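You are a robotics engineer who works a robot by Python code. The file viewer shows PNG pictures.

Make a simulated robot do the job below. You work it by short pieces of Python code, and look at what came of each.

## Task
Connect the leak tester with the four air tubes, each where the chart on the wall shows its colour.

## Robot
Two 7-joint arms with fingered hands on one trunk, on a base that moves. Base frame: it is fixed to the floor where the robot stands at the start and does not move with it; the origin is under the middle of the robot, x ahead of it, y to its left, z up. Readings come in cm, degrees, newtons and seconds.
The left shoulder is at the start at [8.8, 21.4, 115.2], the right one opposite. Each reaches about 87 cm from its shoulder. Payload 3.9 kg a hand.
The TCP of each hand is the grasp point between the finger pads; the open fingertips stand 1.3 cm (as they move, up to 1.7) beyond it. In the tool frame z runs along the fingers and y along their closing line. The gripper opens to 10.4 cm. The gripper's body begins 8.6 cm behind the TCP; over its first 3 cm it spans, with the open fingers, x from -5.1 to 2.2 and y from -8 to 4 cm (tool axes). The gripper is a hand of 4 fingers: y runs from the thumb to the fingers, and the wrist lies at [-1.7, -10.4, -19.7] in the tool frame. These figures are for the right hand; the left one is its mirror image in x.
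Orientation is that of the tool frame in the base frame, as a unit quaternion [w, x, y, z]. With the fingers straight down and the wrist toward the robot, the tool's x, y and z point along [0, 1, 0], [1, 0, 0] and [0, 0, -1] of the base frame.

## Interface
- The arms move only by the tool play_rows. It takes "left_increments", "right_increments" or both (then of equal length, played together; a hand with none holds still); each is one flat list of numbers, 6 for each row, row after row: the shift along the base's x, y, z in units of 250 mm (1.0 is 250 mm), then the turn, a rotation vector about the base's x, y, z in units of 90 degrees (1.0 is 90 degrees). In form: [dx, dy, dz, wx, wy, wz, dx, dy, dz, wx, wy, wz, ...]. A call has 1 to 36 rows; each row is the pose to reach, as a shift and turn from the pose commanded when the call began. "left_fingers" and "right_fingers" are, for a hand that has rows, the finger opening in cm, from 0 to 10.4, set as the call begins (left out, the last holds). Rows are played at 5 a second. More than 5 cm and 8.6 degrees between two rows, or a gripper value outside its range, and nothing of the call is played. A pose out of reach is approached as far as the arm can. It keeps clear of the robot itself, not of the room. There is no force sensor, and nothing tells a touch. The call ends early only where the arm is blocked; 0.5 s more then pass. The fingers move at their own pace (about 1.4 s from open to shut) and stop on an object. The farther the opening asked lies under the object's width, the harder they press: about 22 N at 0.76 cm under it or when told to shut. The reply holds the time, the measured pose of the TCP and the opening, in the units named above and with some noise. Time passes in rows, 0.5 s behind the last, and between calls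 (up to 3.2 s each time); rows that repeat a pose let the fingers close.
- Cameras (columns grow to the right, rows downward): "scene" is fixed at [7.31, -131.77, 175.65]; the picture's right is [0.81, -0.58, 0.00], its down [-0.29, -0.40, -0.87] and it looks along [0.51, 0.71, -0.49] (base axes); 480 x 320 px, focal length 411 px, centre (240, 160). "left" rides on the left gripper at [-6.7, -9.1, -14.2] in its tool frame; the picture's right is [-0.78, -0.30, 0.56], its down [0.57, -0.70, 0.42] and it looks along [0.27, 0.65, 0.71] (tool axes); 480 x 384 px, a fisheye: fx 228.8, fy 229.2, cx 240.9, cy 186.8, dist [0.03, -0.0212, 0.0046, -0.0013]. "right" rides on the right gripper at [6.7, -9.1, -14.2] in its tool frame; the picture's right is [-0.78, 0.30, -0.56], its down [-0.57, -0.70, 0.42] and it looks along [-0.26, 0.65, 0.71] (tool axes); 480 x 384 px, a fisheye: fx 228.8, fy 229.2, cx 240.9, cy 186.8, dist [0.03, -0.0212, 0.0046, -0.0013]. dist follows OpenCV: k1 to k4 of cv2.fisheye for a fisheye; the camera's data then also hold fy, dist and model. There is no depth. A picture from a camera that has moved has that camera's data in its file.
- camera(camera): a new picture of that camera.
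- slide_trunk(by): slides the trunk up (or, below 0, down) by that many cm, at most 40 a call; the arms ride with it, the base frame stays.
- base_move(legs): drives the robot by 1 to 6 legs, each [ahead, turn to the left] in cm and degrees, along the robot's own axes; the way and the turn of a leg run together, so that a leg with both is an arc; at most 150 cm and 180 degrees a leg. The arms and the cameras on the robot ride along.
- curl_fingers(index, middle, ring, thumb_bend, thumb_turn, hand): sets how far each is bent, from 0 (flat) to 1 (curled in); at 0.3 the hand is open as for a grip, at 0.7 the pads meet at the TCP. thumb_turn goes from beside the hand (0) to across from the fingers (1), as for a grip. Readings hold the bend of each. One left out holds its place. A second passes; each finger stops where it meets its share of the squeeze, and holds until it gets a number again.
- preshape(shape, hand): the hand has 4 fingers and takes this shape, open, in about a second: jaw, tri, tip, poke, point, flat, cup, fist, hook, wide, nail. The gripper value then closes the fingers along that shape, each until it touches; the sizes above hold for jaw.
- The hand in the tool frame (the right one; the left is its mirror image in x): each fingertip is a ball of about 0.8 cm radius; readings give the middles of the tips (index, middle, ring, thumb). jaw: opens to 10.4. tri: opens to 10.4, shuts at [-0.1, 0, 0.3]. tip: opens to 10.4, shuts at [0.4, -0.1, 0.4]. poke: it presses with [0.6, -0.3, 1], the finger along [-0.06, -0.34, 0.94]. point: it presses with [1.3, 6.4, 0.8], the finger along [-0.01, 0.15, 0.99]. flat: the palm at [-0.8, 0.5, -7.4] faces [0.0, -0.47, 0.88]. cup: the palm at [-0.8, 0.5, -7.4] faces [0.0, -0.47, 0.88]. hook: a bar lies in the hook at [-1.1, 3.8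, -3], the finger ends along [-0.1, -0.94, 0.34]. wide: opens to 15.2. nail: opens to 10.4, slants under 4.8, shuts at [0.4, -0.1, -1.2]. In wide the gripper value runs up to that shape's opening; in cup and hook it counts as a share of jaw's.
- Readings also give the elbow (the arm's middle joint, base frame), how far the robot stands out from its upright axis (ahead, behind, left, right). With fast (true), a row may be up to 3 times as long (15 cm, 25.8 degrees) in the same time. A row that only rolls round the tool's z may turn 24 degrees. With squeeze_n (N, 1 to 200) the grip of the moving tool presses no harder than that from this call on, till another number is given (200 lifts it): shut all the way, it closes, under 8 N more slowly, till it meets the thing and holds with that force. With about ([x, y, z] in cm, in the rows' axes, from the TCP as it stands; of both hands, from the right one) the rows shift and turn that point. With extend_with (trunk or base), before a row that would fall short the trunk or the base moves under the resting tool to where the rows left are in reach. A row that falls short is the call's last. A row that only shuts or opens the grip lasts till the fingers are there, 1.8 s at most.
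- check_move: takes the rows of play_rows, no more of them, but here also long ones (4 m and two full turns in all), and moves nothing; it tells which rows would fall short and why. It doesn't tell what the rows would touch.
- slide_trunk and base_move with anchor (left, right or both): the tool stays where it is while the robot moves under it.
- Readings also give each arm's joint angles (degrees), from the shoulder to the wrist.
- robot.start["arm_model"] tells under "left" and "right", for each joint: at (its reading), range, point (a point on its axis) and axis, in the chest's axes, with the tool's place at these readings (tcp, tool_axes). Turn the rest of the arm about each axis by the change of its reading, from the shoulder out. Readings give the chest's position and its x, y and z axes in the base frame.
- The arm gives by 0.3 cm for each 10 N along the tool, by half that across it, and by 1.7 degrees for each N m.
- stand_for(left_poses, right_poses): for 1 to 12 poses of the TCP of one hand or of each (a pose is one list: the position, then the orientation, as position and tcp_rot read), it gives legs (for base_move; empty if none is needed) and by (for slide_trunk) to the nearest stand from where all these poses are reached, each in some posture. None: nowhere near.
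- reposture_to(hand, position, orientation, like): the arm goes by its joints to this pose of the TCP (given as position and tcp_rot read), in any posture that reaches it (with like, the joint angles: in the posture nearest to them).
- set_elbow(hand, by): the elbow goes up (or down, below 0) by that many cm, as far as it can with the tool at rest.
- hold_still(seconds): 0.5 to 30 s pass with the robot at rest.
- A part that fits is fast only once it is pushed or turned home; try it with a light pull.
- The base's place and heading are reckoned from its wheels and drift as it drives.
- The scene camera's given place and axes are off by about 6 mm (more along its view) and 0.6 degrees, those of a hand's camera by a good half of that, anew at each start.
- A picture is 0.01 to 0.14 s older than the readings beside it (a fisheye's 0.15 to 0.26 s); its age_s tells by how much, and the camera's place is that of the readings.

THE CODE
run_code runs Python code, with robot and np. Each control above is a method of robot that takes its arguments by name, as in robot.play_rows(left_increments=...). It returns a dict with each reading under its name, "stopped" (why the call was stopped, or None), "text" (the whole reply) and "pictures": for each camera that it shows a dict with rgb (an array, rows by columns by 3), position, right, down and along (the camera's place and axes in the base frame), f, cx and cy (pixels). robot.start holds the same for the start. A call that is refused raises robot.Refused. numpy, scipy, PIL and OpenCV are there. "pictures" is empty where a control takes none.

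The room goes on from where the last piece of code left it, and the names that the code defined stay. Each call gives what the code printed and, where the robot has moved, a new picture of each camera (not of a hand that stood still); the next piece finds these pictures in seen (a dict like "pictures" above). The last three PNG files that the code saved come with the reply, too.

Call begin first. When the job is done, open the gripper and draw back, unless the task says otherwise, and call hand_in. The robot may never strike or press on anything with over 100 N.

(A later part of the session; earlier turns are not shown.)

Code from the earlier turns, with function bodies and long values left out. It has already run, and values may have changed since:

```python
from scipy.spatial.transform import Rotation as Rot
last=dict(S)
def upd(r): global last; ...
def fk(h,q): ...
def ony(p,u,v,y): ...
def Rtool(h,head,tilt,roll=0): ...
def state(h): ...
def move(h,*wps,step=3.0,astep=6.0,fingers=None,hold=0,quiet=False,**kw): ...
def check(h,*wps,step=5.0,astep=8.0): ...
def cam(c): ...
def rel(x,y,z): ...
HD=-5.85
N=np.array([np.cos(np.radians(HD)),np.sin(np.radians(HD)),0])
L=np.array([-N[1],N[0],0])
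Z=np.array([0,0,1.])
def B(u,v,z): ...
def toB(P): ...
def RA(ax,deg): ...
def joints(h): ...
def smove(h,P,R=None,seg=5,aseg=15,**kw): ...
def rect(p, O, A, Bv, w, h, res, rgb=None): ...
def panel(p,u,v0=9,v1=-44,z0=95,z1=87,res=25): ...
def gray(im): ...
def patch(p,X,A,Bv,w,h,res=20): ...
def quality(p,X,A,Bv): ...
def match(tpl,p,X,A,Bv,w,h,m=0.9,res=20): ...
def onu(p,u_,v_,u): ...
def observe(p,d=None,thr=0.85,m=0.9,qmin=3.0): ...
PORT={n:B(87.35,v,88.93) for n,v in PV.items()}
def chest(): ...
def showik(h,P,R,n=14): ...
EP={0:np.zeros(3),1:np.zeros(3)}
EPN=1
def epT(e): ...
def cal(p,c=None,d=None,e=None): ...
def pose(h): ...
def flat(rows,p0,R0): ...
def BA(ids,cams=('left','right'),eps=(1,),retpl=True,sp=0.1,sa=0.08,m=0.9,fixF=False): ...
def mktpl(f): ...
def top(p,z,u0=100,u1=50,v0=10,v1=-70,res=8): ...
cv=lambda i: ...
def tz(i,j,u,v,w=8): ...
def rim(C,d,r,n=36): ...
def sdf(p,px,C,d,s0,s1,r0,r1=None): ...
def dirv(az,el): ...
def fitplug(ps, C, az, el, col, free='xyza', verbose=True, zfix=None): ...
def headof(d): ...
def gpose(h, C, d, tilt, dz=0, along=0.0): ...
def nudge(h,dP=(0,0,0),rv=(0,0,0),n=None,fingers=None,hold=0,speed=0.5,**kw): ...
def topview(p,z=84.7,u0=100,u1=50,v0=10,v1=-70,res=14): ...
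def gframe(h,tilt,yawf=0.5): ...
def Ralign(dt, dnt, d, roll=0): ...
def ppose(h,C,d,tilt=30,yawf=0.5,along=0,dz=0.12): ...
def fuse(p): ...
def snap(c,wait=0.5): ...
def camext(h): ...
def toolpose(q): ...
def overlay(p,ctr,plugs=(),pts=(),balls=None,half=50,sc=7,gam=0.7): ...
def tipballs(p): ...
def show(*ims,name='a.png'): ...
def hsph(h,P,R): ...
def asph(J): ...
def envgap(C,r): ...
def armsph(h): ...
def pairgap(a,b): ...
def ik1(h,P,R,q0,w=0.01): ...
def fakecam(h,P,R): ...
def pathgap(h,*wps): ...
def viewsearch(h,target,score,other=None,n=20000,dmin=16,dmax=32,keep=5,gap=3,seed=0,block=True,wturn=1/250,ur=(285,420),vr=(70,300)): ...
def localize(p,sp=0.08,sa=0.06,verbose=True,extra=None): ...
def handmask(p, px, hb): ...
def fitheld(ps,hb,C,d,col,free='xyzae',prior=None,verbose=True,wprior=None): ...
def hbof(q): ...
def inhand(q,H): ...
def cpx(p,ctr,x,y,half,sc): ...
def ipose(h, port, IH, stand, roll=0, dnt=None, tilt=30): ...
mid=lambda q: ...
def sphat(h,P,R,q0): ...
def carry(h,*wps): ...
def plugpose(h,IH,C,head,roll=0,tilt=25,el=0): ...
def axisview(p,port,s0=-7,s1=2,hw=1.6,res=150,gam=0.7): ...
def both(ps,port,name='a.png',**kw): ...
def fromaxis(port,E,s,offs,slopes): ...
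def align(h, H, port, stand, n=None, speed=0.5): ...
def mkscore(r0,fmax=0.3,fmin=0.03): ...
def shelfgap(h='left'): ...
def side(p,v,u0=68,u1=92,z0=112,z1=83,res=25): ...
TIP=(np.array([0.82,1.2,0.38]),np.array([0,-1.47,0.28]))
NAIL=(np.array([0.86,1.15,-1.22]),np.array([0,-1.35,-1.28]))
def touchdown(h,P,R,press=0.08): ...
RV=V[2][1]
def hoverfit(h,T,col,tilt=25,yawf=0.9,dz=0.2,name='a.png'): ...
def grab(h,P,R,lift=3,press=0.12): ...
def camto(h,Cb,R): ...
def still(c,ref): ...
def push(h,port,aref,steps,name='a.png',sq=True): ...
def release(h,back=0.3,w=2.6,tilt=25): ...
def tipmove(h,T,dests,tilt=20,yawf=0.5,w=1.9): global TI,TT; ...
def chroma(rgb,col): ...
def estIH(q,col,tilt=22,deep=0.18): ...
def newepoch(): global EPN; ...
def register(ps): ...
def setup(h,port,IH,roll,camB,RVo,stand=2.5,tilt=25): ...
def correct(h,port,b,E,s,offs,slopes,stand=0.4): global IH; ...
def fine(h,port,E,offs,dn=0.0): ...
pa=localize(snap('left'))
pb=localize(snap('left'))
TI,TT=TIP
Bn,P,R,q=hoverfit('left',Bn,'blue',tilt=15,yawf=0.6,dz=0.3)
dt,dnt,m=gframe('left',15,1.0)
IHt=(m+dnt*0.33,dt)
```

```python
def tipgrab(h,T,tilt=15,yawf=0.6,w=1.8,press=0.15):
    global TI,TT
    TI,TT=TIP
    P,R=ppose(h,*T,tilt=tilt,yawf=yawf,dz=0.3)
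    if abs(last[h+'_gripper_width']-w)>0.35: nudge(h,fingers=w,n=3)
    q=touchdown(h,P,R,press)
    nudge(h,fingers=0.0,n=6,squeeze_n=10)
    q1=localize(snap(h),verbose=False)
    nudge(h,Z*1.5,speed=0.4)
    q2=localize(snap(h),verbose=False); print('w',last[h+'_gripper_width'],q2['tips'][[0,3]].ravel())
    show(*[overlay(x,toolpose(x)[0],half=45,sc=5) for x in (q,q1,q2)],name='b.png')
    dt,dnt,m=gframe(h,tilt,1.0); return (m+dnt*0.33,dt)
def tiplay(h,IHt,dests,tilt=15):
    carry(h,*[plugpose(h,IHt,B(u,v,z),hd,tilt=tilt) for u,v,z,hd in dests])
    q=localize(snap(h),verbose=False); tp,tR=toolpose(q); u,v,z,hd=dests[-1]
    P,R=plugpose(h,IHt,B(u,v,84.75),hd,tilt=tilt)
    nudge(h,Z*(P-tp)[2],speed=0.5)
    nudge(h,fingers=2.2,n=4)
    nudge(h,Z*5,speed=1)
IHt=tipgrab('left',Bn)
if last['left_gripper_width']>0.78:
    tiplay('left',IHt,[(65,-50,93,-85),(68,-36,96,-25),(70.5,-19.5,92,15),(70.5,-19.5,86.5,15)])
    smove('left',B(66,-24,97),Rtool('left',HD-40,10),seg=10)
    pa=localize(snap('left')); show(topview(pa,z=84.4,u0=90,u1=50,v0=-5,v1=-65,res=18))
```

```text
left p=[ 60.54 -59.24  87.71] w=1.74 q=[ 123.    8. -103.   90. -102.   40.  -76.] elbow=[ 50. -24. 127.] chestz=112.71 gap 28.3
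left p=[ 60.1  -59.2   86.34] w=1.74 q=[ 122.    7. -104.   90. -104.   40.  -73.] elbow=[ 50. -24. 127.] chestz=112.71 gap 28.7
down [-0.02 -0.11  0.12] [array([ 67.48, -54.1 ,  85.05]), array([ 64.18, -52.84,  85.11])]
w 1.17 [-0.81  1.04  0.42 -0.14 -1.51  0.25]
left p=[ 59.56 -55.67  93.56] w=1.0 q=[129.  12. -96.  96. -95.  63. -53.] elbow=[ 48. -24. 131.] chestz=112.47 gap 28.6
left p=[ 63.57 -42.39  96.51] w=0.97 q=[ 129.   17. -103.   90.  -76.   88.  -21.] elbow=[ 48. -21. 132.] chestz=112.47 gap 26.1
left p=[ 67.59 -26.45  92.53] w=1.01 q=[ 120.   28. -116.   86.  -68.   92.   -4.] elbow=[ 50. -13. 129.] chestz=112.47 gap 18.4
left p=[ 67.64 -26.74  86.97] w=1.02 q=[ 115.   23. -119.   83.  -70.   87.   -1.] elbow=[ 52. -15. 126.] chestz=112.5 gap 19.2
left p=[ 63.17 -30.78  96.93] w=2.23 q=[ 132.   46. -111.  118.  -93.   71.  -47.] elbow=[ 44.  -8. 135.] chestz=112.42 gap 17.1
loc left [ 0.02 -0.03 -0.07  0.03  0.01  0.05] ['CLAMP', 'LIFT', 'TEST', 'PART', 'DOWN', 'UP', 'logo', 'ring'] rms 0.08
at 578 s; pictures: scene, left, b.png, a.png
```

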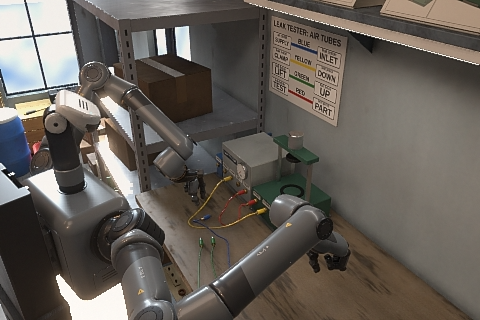

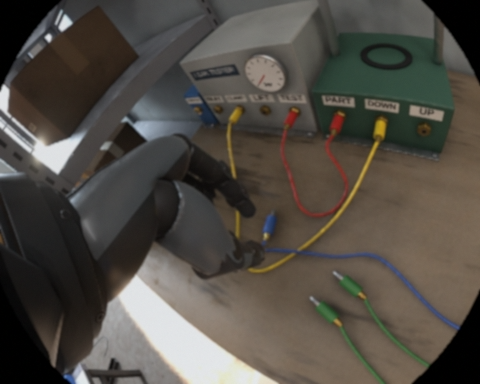

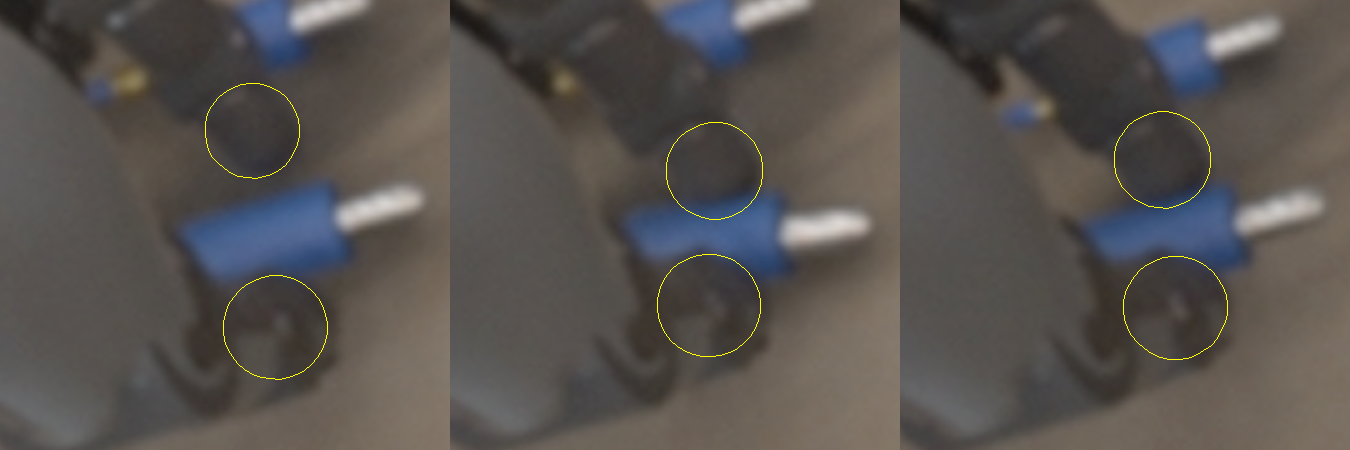

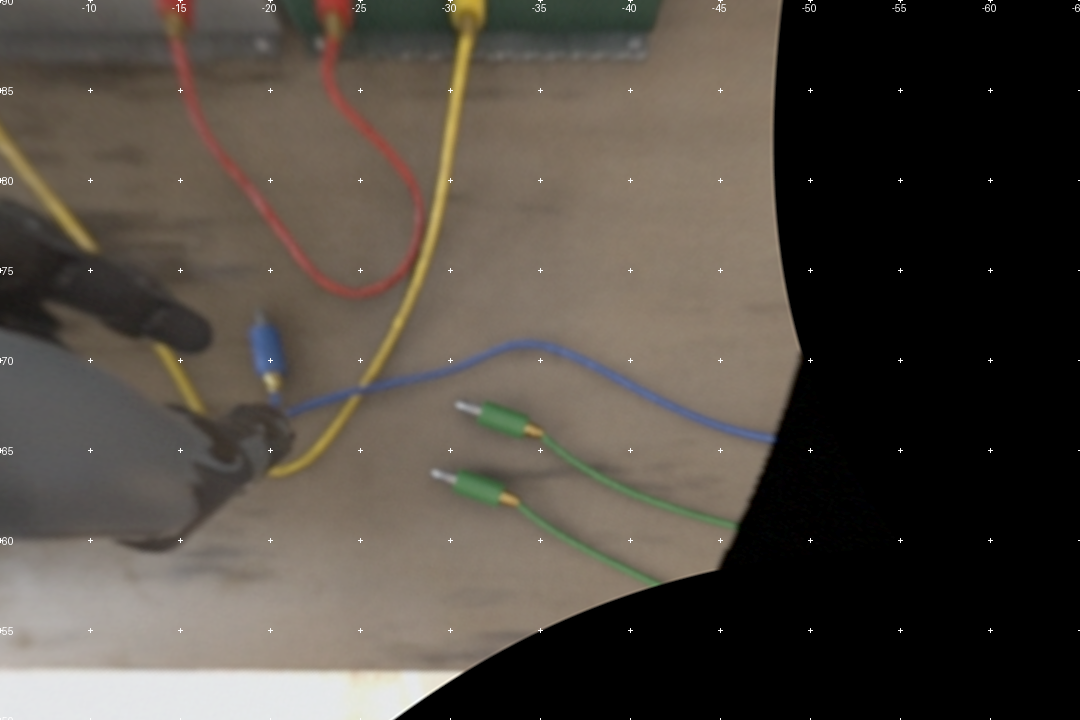

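```python
upd(robot.preshape(shape='nail',hand='left')); TI,TT=NAIL
smove('left',B(68,-46,93),Rtool('left',HD-110,20),seg=10,fingers=2.4)
pb=localize(snap('left')); show(topview(pb,z=84.6,u0=82,u1=52,v0=-35,v1=-70,res=25))
```

```text
left p=[ 62.95 -52.61  93.06] w=2.47 q=[ 115.   31. -102.  101.  -96.   28. -104.] elbow=[ 50. -12. 127.] chestz=112.41 gap 16.4
loc left [0. 0. 0. 0. 0. 0.] [] rms -1.00
at 586 s; pictures: scene, left, a.png
```

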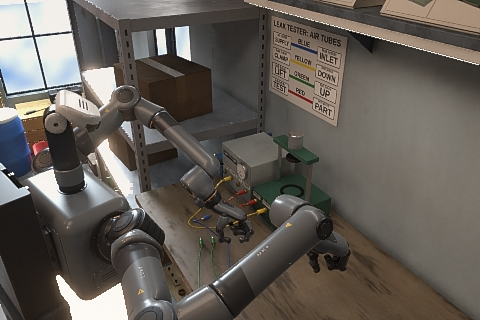

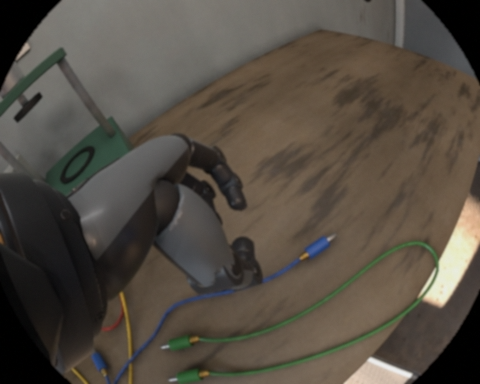

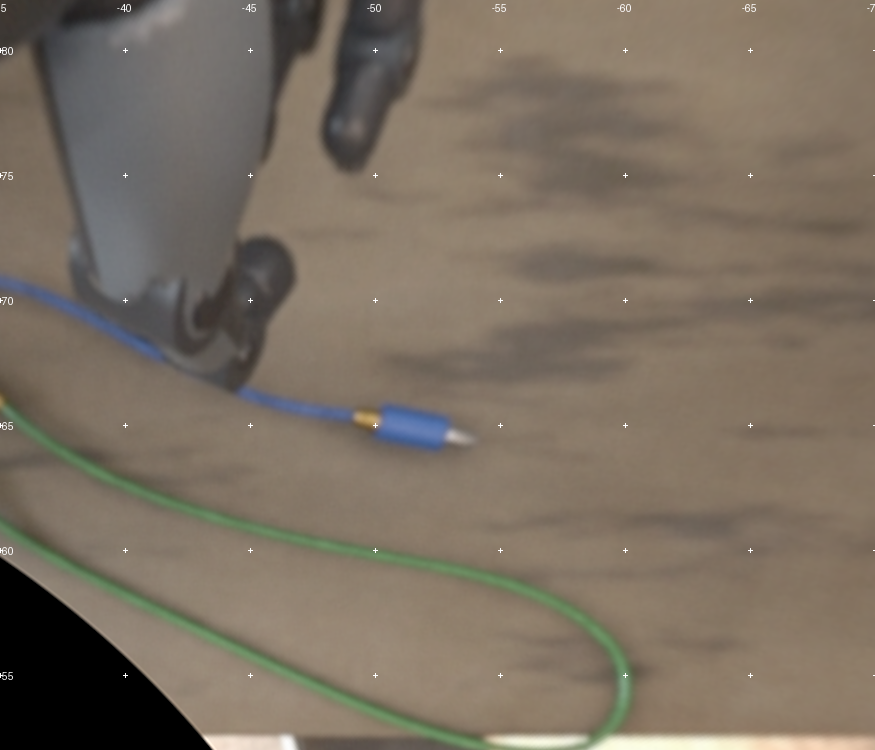

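```python
Bf=fitplug([pb],B(64.9,-51.5,84.68),HD-101,0,'blue','xya')
Bf,P,R,q=hoverfit('left',Bf,'blue',tilt=26,yawf=0.9)
q2=grab('left',P-Bf[1]*0.15,R,press=0.15)
IH,H=estIH(q2,'blue')
show(overlay(q2,H[0],[H],half=40,sc=8),name='b.png')
for roll in (0,-10):
    Pi,Ri=ipose('left','SUPPLY',IH,-1.6,roll,tilt=25); l_=sphat('left',Pi,Ri,[107,43,-120,72,-75,63,-37])
for v,z in ((-18,99),(-22,100)):
    Pv=camto('right',B(83.5,v,z),RV); o_=sphat('right',Pv,RV,[88,56,-112,98,10,41,-99]); print(pairgap(o_,l_))
```

```text
blue B [ 64.84 -51.48  84.68] head -101.5 el 0.0 hl 1.27 r 0.68 rms 0.10
left p=[ 60.11 -54.77  86.98] w=2.47 q=[ 115.   18. -101.  101. -112.   43.  -58.] elbow=[ 52. -17. 126.] chestz=112.41 gap 22.0
loc left [-0.01  0.07 -0.23 -0.01 -0.05 -0.02] ['LIFT', 'TEST', 'PART', 'DOWN', 'UP'] rms 0.10
blue B [ 64.76 -51.4   84.68] head -101.6 el 0.0 hl 1.27 r 0.68 rms 0.07
left p=[ 59.1  -57.79  85.99] w=2.47 q=[ 114.   13.  -99.   98. -114.   46.  -55.] elbow=[ 52. -21. 124.] chestz=112.41 gap 24.6
left p=[ 59.34 -57.68  84.92] w=2.47 q=[ 113.   12. -100.   97. -115.   45.  -54.] elbow=[ 52. -20. 124.] chestz=112.41 gap 24.8
down [-0.07  0.02  0.16] [array([ 66.74, -51.55,  85.05]), array([ 62.7 , -51.09,  85.17])]
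w 0.84 [array([ 65.65, -51.52,  84.96]), array([ 63.26, -50.9 ,  85.1 ])]
w 0.67 [-0.79  0.89 -1.09  0.02 -1.4  -1.26]
blue B [ 64.69 -51.17  87.51] head -103.3 el 8.1 rms 0.08
in hand c [-0.28 -0.13 -0.96] d [-0.9  -0.32  0.29] | vs tips: along -0.07 lateral 0.10 deep(out) 0.24 yaw 1.4
left q [  98.   39. -114.   52.  -92.   77.  -48.] err 0.00 margin 33 wrist [ 82.  -6. 107.] cam [ 91.1  -1.7 104.3] env [-0.5 -0.3  0.7 -0.3 -0.2  0.3  1.4  1.4  3.3  1.2]
left q [  96.   43. -111.   50.  -84.   74.  -55.] err 0.00 margin 36 wrist [ 82.  -2. 109.] cam [ 91.1   1.1 105.2] env [-0.5 -0.7  0.1 -1.4 -0.2  0.4  1.6  1.7  4.5  2.2]
right q [  87.   39. -106.   85.    9.   37.  -92.] err 0.00 margin 41 wrist [ 78. -26. 102.] cam [ 83.5 -18.   99. ] env [8.6 5.2 5.8 3.6 9.3 6.4 3.5 5.  5.9 1.2]
8.160364449722334
right q [  87.   47. -106.   92.    7.   38.  -92.] err 0.00 margin 41 wrist [ 78. -30. 103.] cam [ 83.5 -22.  100. ] env [8.9 5.8 6.3 3.7 8.3 6.8 4.3 6.  7.4 2.2]
9.915556868876493
at 600 s; pictures: scene, left, a.png, b.png
```

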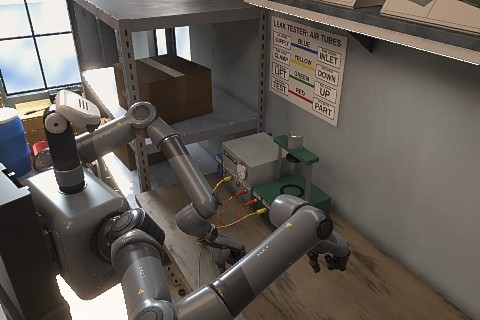

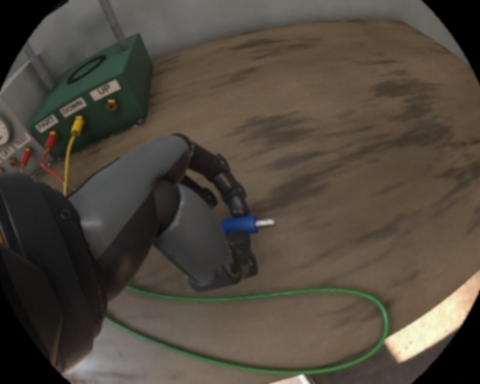

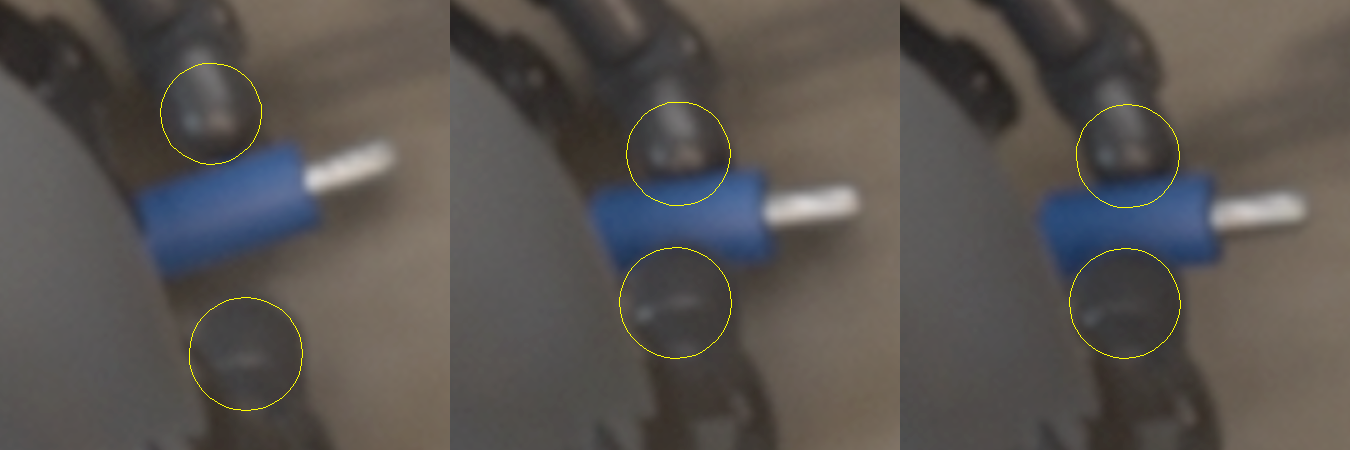

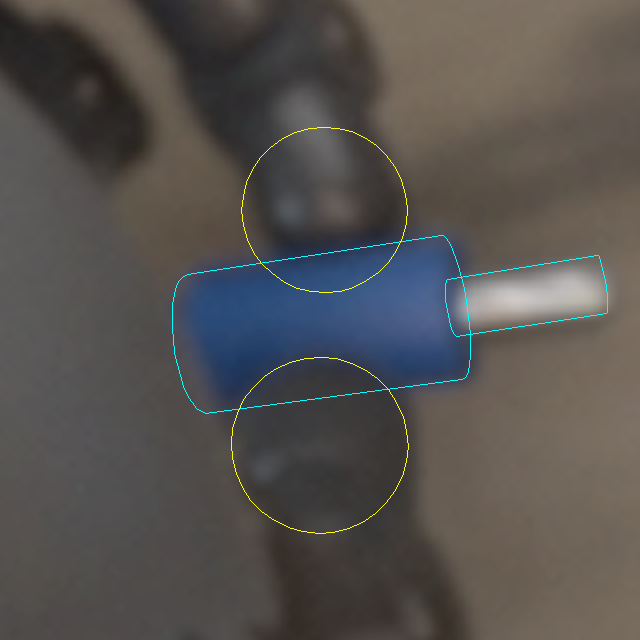

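```python
wps=[plugpose('left',IH,B(67,-46,96),-80),plugpose('left',IH,B(71,-32,104),-40),plugpose('left',IH,B(73,-16,105),-10),plugpose('left',IH,B(75,-2,97),0),plugpose('left',IH,B(78,3,91),0)]
g=pathgap('left',*wps)
carry('left',*wps)
q=localize(snap('left')); IH,H=estIH(q,'blue')
g=pathgap('right',(B(72,-52,102),RV))
smove('right',B(72,-52,102),RV,seg=12,aseg=25)
```

```text
path min: hand-env, arm-env, other arm, joint margin, -ik err [ 1.82  2.74 15.3  23.79 -0.  ] end q [ 101.   56. -107.   81. -101.   84.  -36.]
left p=[ 62.07 -52.56  94.99] w=0.67 q=[124.  19. -94.  97. -97.  67. -52.] elbow=[ 50. -19. 130.] chestz=112.41 gap 24.0
left p=[ 67.34 -39.12 102.96] w=0.67 q=[128.  33. -98.  95. -84.  86. -38.] elbow=[ 47. -13. 134.] chestz=112.59 gap 19.4
left p=[ 70.91 -23.49 103.85] w=0.67 q=[ 125.   46. -107.   94.  -82.   94.  -29.] elbow=[ 45.  -7. 133.] chestz=112.56 gap 15.1
left p=[74.33 -9.51 96.04] w=0.67 q=[ 116.   55. -116.   91.  -90.   86.  -30.] elbow=[ 45.  -1. 129.] chestz=112.64 gap 10.9
left p=[77.79 -4.82 89.77] w=0.66 q=[ 114.   49. -129.   81.  -86.   72.  -34.] elbow=[ 47.  -3. 128.] chestz=112.52 gap 9.9
loc left [ 0.05  0.13 -0.07 -0.01  0.02  0.01] ['SUPPLY', 'INLET', 'CLAMP'] rms 0.05
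blue B [77.87  2.89 90.76] head 0.9 el 5.9 rms 0.14
in hand c [-0.21 -0.18 -0.96] d [-0.93 -0.31  0.19] | vs tips: along -0.08 lateral 0.02 deep(out) 0.28 yaw 5.0
path min: hand-env, arm-env, other arm, joint margin, -ik err [11.18 19.33 37.02 11.81 -0.  ] end q [  61.  106.  -90.  100.  -12.   85. -101.]
right p=[ 66.25 -59.02 102.08] w=2.33 q=[  91.  107. -122.  100.  -11.   84. -103.] elbow=[ 39. -86. 122.] chestz=112.52 gap 67.3
at 625 s; pictures: scene, right, left
```

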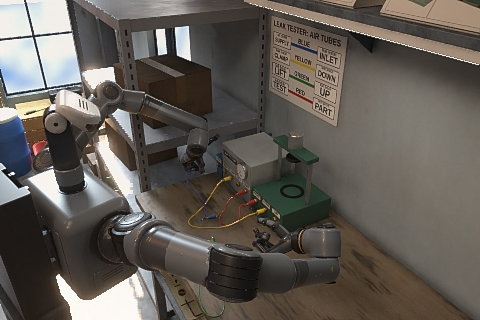

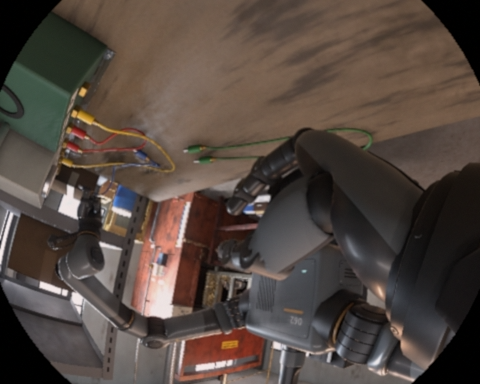

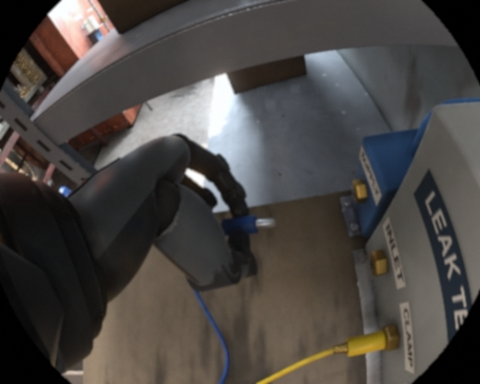

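```python
IH=(np.array([-0.28,-0.15,-0.96]),np.array([-0.89,-0.32,0.32])); IH=(IH[0],IH[1]/np.linalg.norm(IH[1]))
smove('right',camto('right',B(82.5,-40,101),RV),RV,seg=10)
a,b,E=setup('left','SUPPLY',IH,0,B(83.5,-21,99.5),RV,stand=2.8); aref=a
```

```text
right p=[ 66.71 -34.54  96.67] w=2.33 q=[  89.   78. -116.  111.    2.   48. -100.] elbow=[ 52. -79. 120.] chestz=112.43 gap 57.4
left p=[81.99 -3.18 87.98] w=0.73 q=[ 112.   41. -136.   69.  -78.   65.  -39.] elbow=[ 49.  -5. 126.] chestz=112.56 gap 10.9
path min: hand-env, arm-env, other arm, joint margin, -ik err [ 1.68  7.11  4.55 36.35 -0.  ] end q [ 78.  44. -95.  87.  -8.  39. -82.]
right p=[ 69.74 -15.81  95.38] w=2.33 q=[  88.   45. -109.   91.   11.   37.  -95.] elbow=[ 60. -65. 116.] chestz=112.86 gap 38.5
loc right [-0.02 -0.16 -0.15  0.01 -0.01  0.01] ['CLAMP'] rms 0.01
loc left [0. 0. 0. 0. 0. 0.] [] rms -1.00
at 634 s; pictures: scene, right, left, a.png
```

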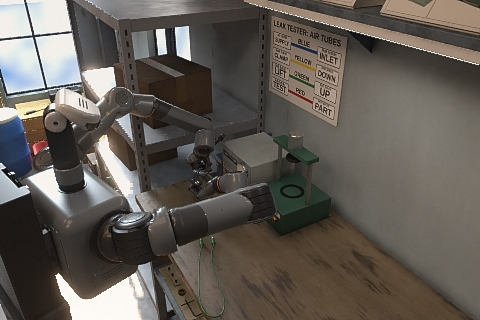

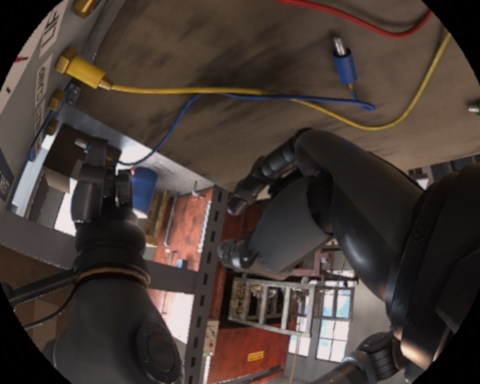

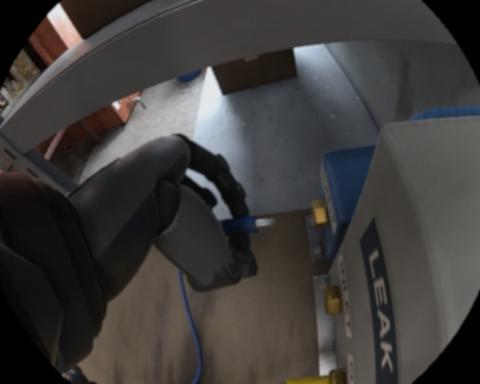

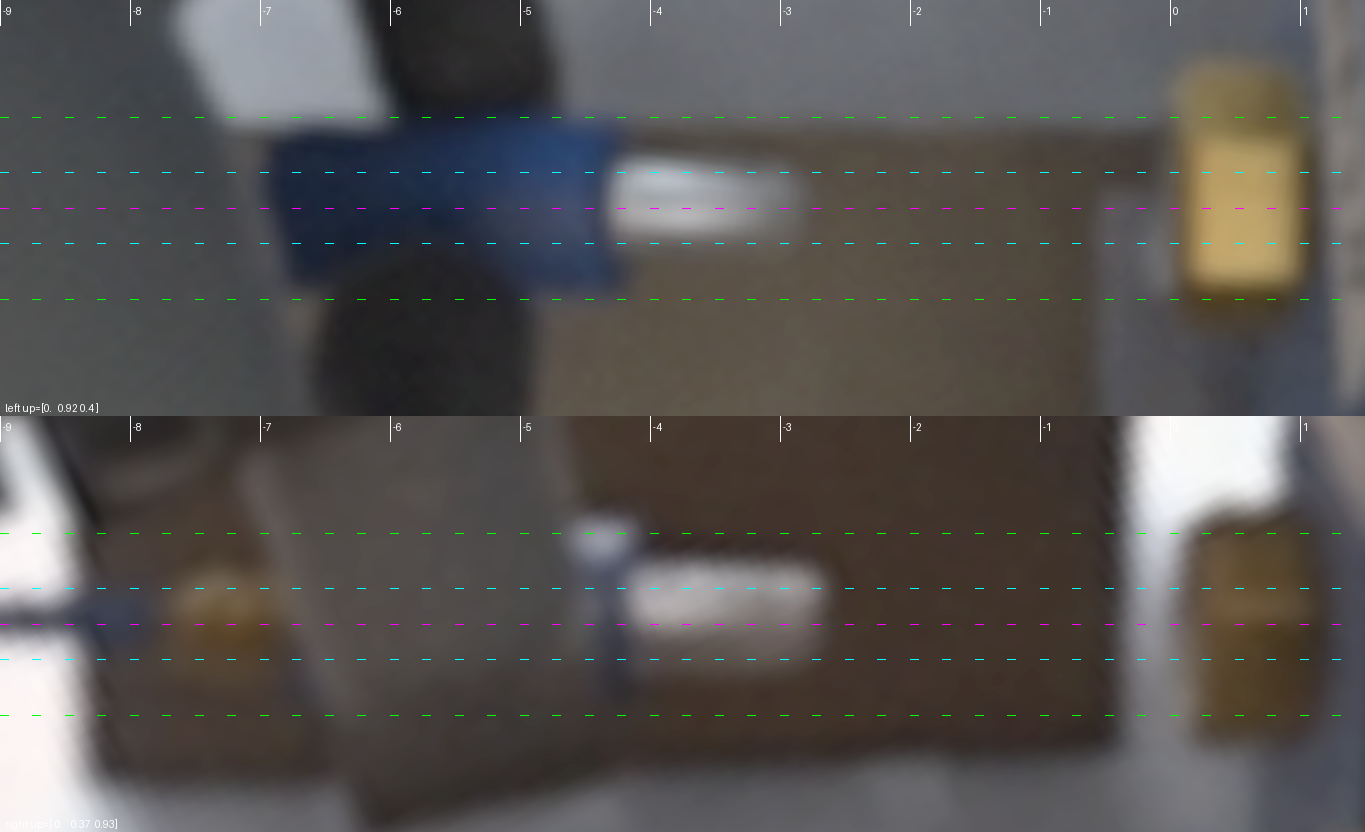

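```python
a,b,E=correct('left','SUPPLY',b,E,-2.78,[-0.08,0.05],[0.008,0.012],stand=0.9)
```

```text
tip off v,z [-0.13  0.11] dir deg [0.21 0.66]
in hand c [-0.34 -0.26 -0.89] d [-0.9  -0.32  0.31] | vs tips: along 0.03 lateral -0.02 deep(out) 0.38 yaw -1.7
left p=[83.88 -3.4  87.88] w=0.66 q=[ 106.   41. -128.   62.  -83.   70.  -43.] elbow=[ 50.  -5. 124.] chestz=112.43
at 636 s; pictures: scene, left, a.png
```

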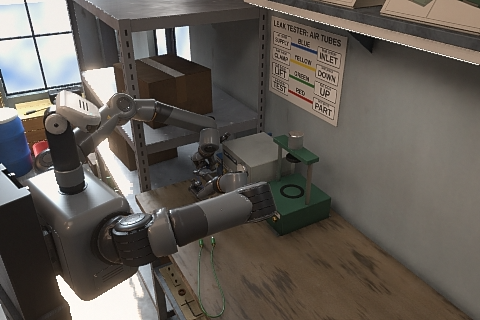

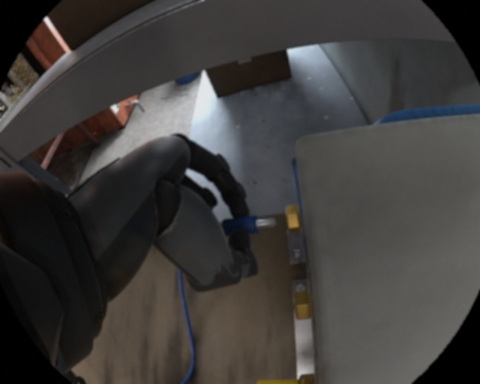

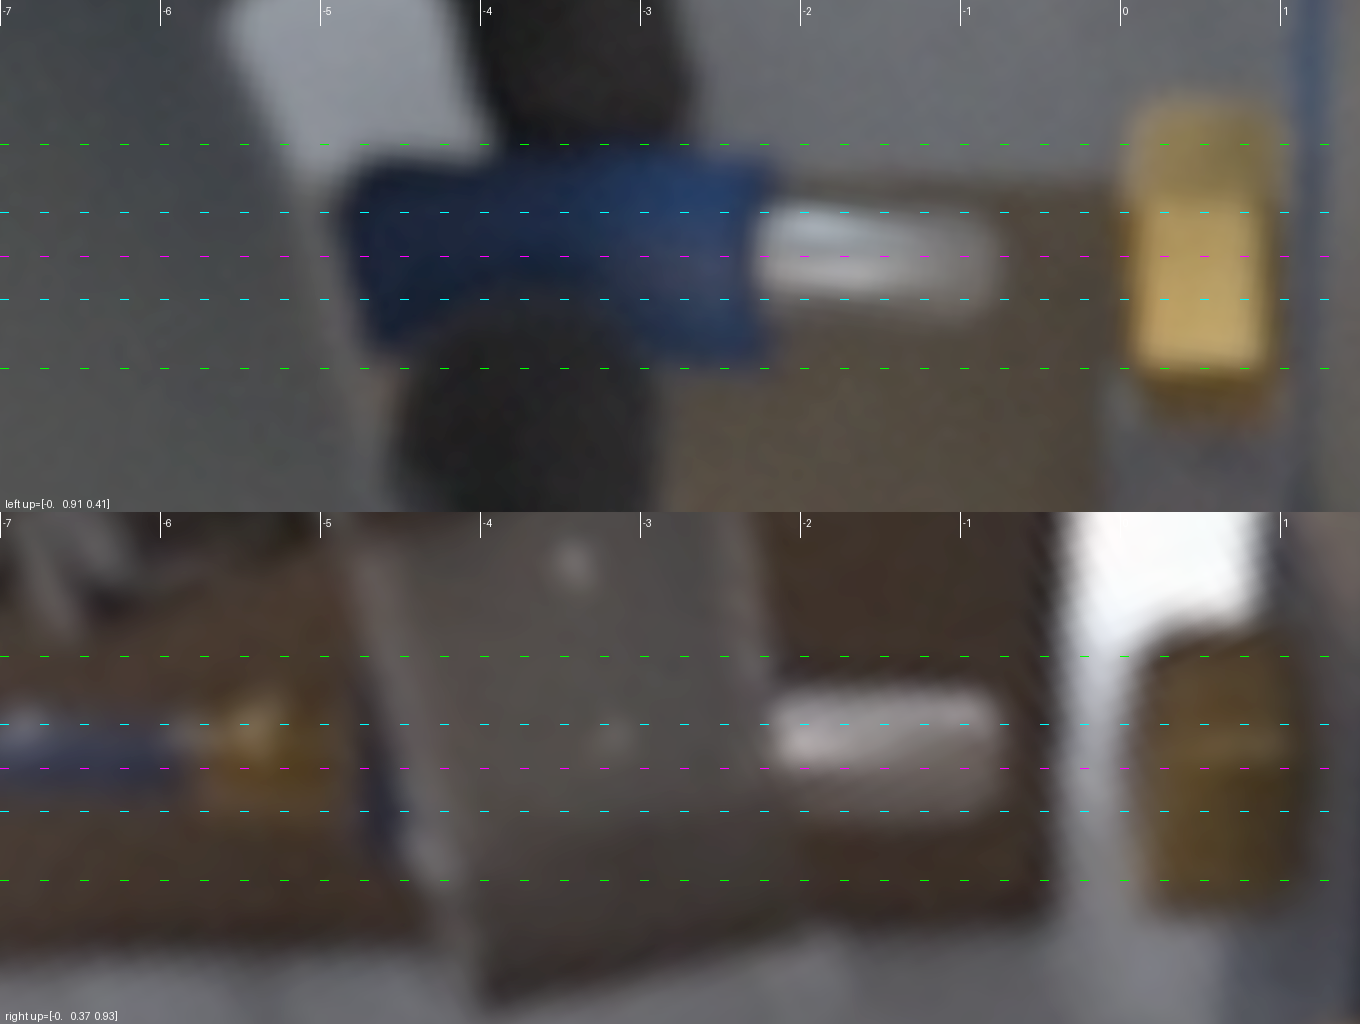

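```python
nudge('left',N*0.5+L*0.025-Z*0.035,speed=0.15)
nudge('left',N*0.75,speed=0.12)
b0=cal(snap('left')); a0=still('right',aref); print(toB(toolpose(b0)[0]),last['left_gripper_width'])
both([b0,a0],'SUPPLY',s0=-6,s1=1.5,res=110,hw=1.3,name='b.png')
```

```text
[84.84  5.37 87.91] 0.66
at 639 s; pictures: scene, left, b.png
```

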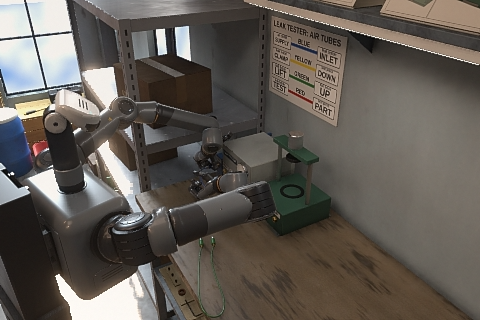

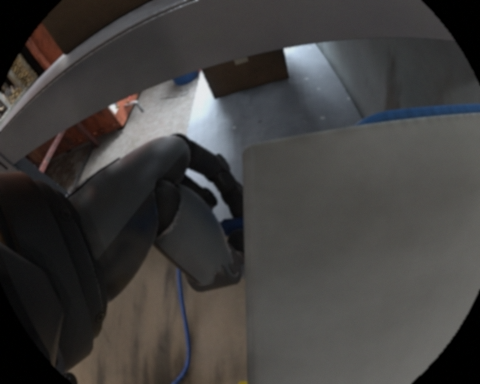

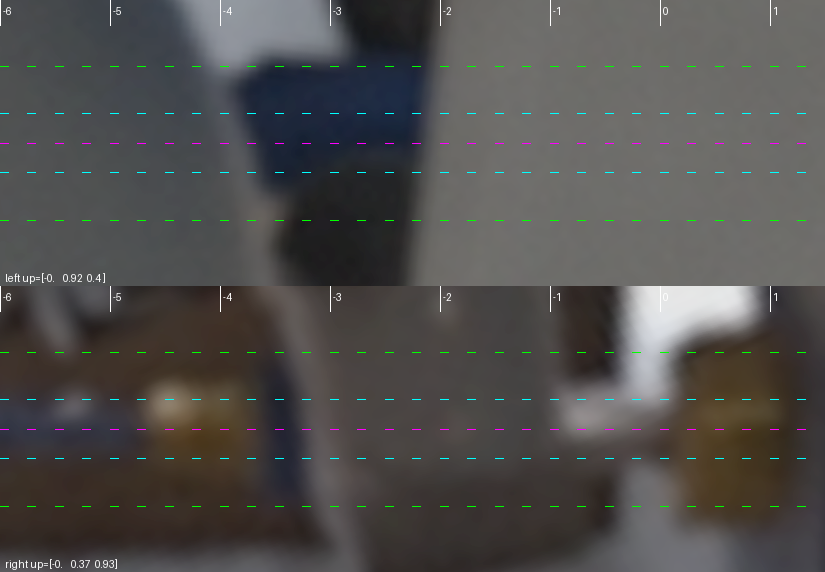

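```python
a,b=push('left','SUPPLY',aref,[0.5,0.45,0.35,0.25])
show(side(a,2,u0=76,u1=92,z0=108,z1=85,res=30),name='b.png')
```

```text
0.50 [85.19  5.42 87.87] 0.6 [-0.76  0.85 -1.21  0.17 -1.22 -1.46]
0.45 [85.61  5.45 87.9 ] 0.59 [-0.76  0.85 -1.21  0.17 -1.22 -1.46]
0.35 [85.62  5.45 87.9 ] 0.62 [-0.76  0.85 -1.21  0.17 -1.22 -1.46]
0.25 [85.86  5.42 87.97] 0.59 [-0.76  0.85 -1.21  0.45 -1.12 -1.48]
at 646 s; pictures: scene, left, a.png, b.png
```

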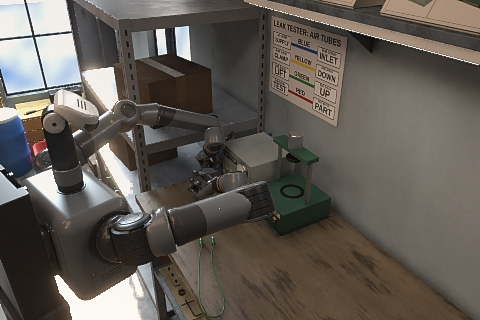

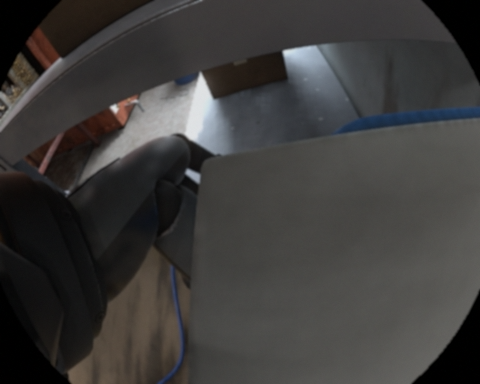

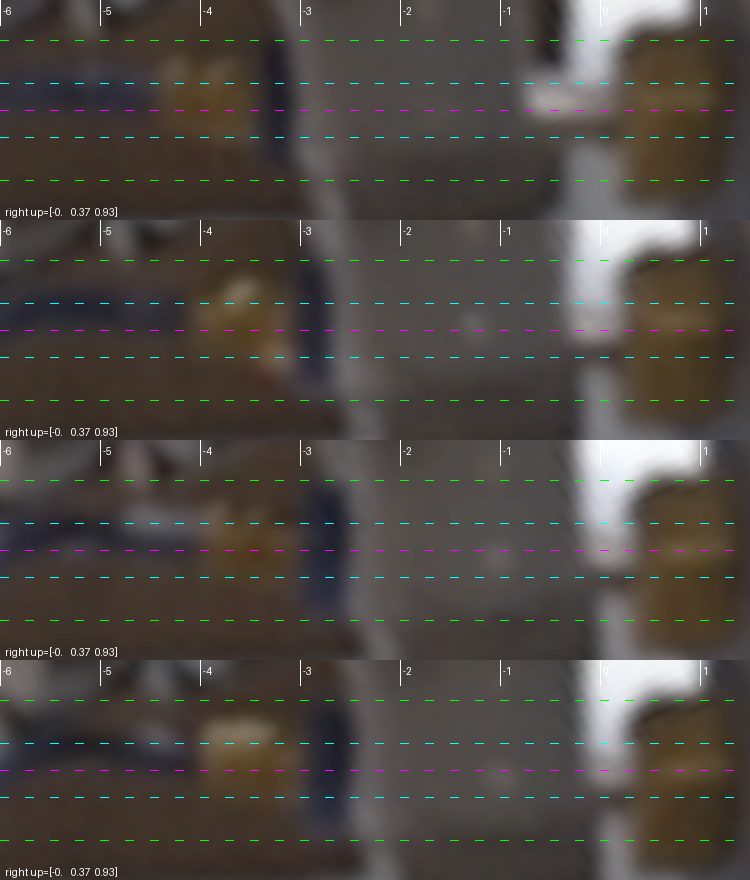

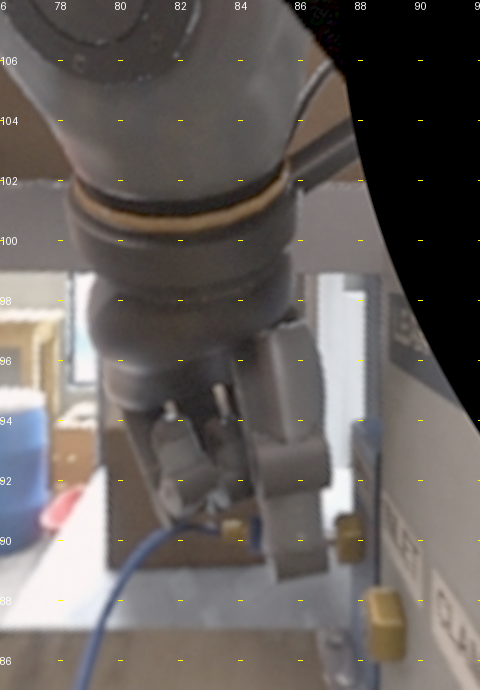

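```python
a,b=push('left','SUPPLY',aref,[0.2,0.2],sq=False)
```

```text
0.20 [85.9   5.48 87.93] 0.58 [-0.76  0.85 -1.21  0.48 -1.06 -1.51]
0.20 [86.11  5.51 88.02] 0.58 [-0.76  0.85 -1.21  0.6  -1.08 -1.52]
at 649 s; pictures: scene, a.png
```

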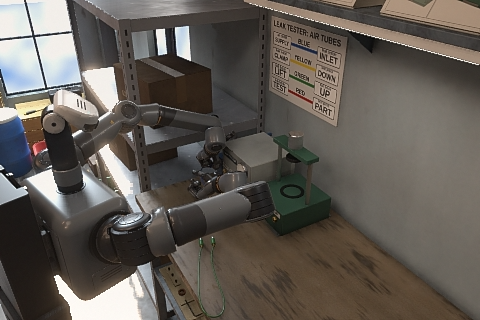

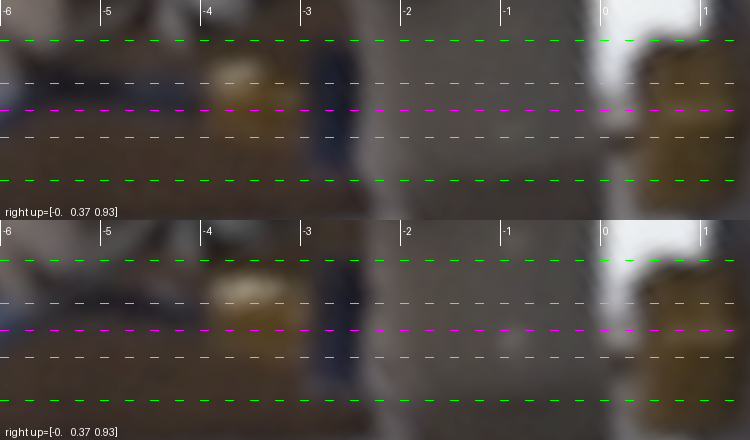

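```python
def wiggle(h,off,r=0.1,turns=2,n=6):
    Re,te=epT(EP[EPN]); o=[]
    K=turns*n
    for k in range(1,K+2):
        rr=r if k<=K else 0
        d=np.array(off)*min(1,k/K)+rr*(L*np.cos(2*np.pi*k/n)+Z*np.sin(2*np.pi*k/n)); o+=list(Re.T@d/25)+[0,0,0]
    return upd(robot.play_rows(**{h+'_increments':[float(x) for x in o]}))
wiggle('left',-L*0.12-Z*0.1,0.12)
a,b=push('left','SUPPLY',aref,[0.01],sq=False)
```

```text
0.01 [86.16  5.46 87.91] 0.62 [-0.76  0.85 -1.21  0.62 -0.97 -1.58]
at 652 s; pictures: scene, a.png
```

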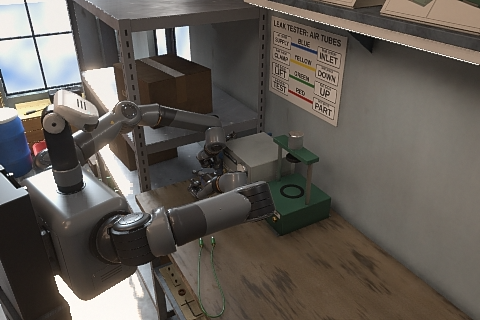

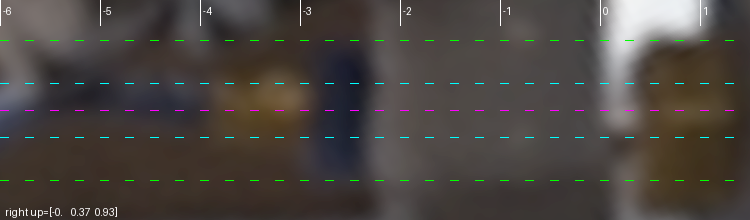

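```python
nudge('left',-N*0.7,speed=0.2)
nudge('left',fingers=2.0,n=5)
q=cal(snap('left')); tp,tR=toolpose(q); print(toB(tp),q['tips'][[0,3]].ravel())
dt,dnt,m=gframe('left',32,1.0); Rs=Ralign(dt,dnt,N,0)
nudge('left',-N*1.0,speed=0.4)
Ps=PORT['SUPPLY']+L*0.1-N*4.0+Z*0.05-Rs@m
q=cal(snap('left')); tp,tR=toolpose(q); print(toB(tp),toB(Ps),np.degrees(Rot.from_matrix(Rs@tR.T).as_rotvec()))
sphat('left',Ps+N*1.2,Rs,last['left_joint angles'])
nudge('left',Ps-tp,np.degrees(Rot.from_matrix(Rs@tR.T).as_rotvec()),speed=0.3)
b=localize(snap('left')); a=still('right',aref); print([toB(x[0]) for x in tipballs(b)])
E=both([b,a],'SUPPLY',s0=-7,s1=1.5,res=130,hw=2.2)
```

```text
[86.31  5.26 87.83] [-0.91  1.66 -1.19 -0.02 -1.99 -1.25]
[85.23  5.32 87.83] [83.61  5.23 87.68] [ -1.46 -12.5   -0.03]
left q [  99.   50. -112.   71. -105.   68.  -28.] err 0.00 margin 35 wrist [ 77.  -6. 105.] cam [ 85.6  -1.7 104.7] env [ 1.  -0.4  0.6 -0.3  2.1  3.5  4.1  5.9  7.2  2.5]
loc left [-0.01  0.13 -0.   -0.01 -0.    0.  ] ['SUPPLY'] rms 0.01
[array([83.29,  6.82, 88.78]), array([83.6 ,  3.08, 88.96])]
at 660 s; pictures: scene, left, a.png
```

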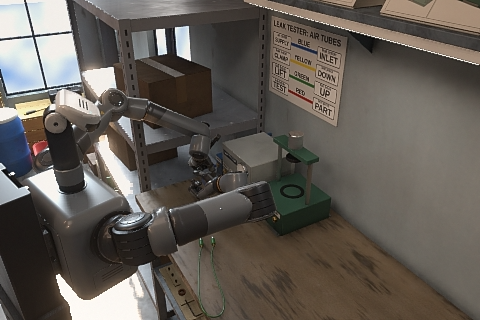

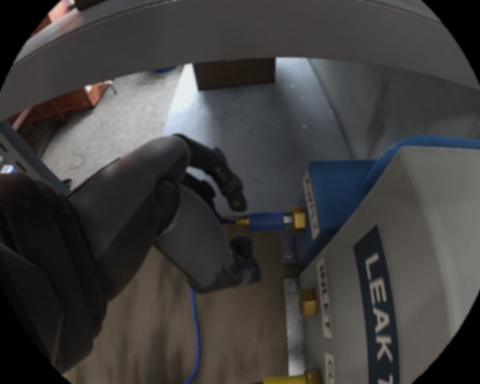

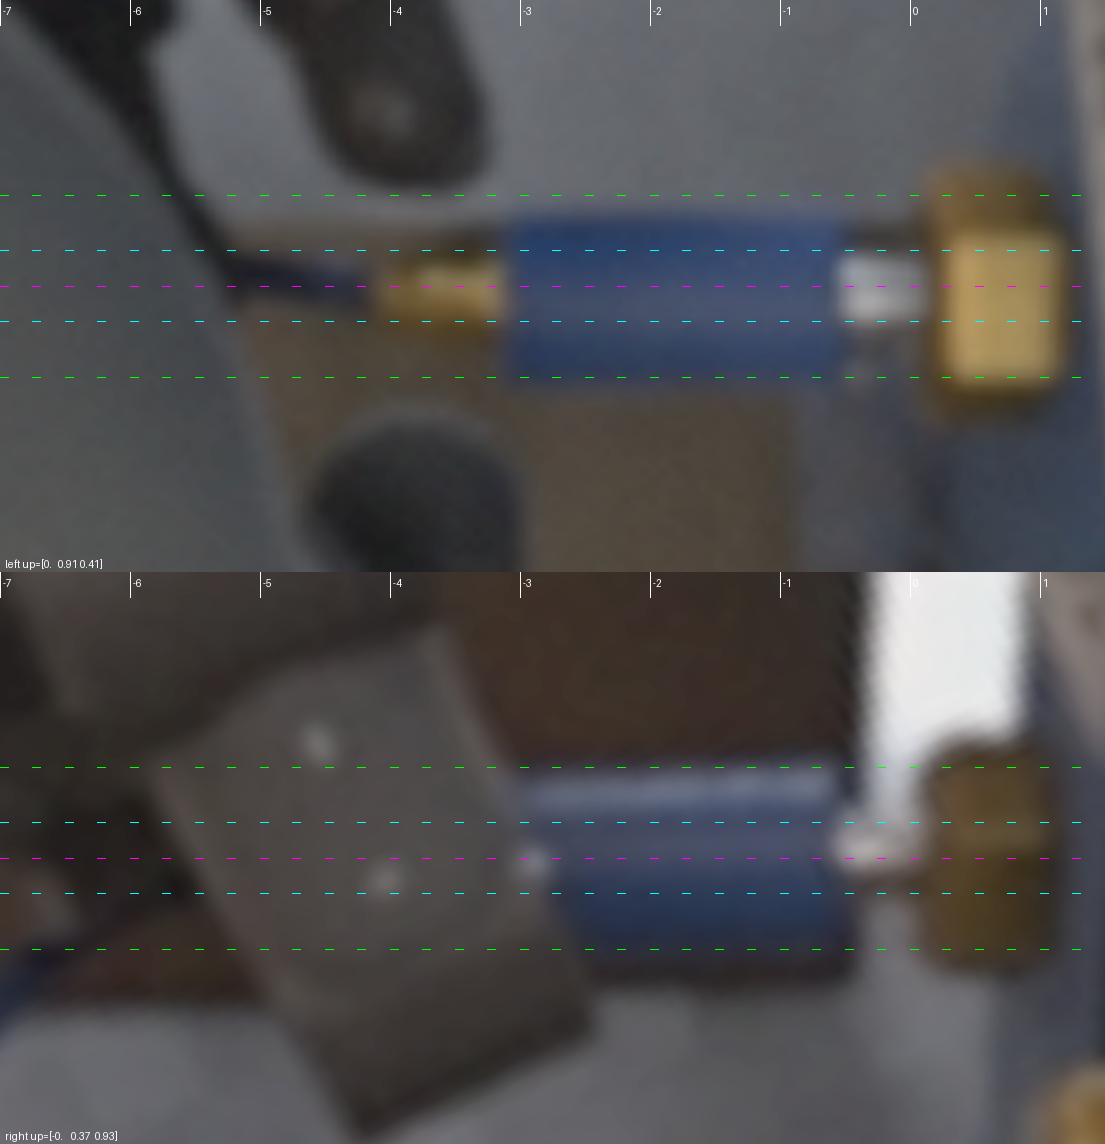

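```python
nudge('left',-N*0.25,speed=0.3)
nudge('left',fingers=0.0,n=7,squeeze_n=22)
seq=[]
for dn in (0,0.6,0.35,0.3):
    if dn: nudge('left',N*dn,speed=0.12)
    b=cal(snap('left')); seq.append(b); print(toB(toolpose(b)[0]),last['left_gripper_width'],b['tips'][[0,3]].ravel())
E=both(seq,'SUPPLY',s0=-6,s1=1.5,res=100,hw=1.4)
```

```text
[83.34  5.09 87.65] 0.0 [-0.79  0.46 -1.25  0.19 -0.89 -1.47]
[83.49  5.33 87.61] 0.0 [-0.79  0.46 -1.25  0.23 -0.75 -1.51]
[83.58  5.36 87.56] 0.0 [-0.79  0.46 -1.25  0.23 -0.75 -1.51]
[84.03  5.42 87.7 ] 0.0 [-0.81  0.36 -1.19  0.23 -0.75 -1.51]
at 668 s; pictures: scene, left, a.png
```

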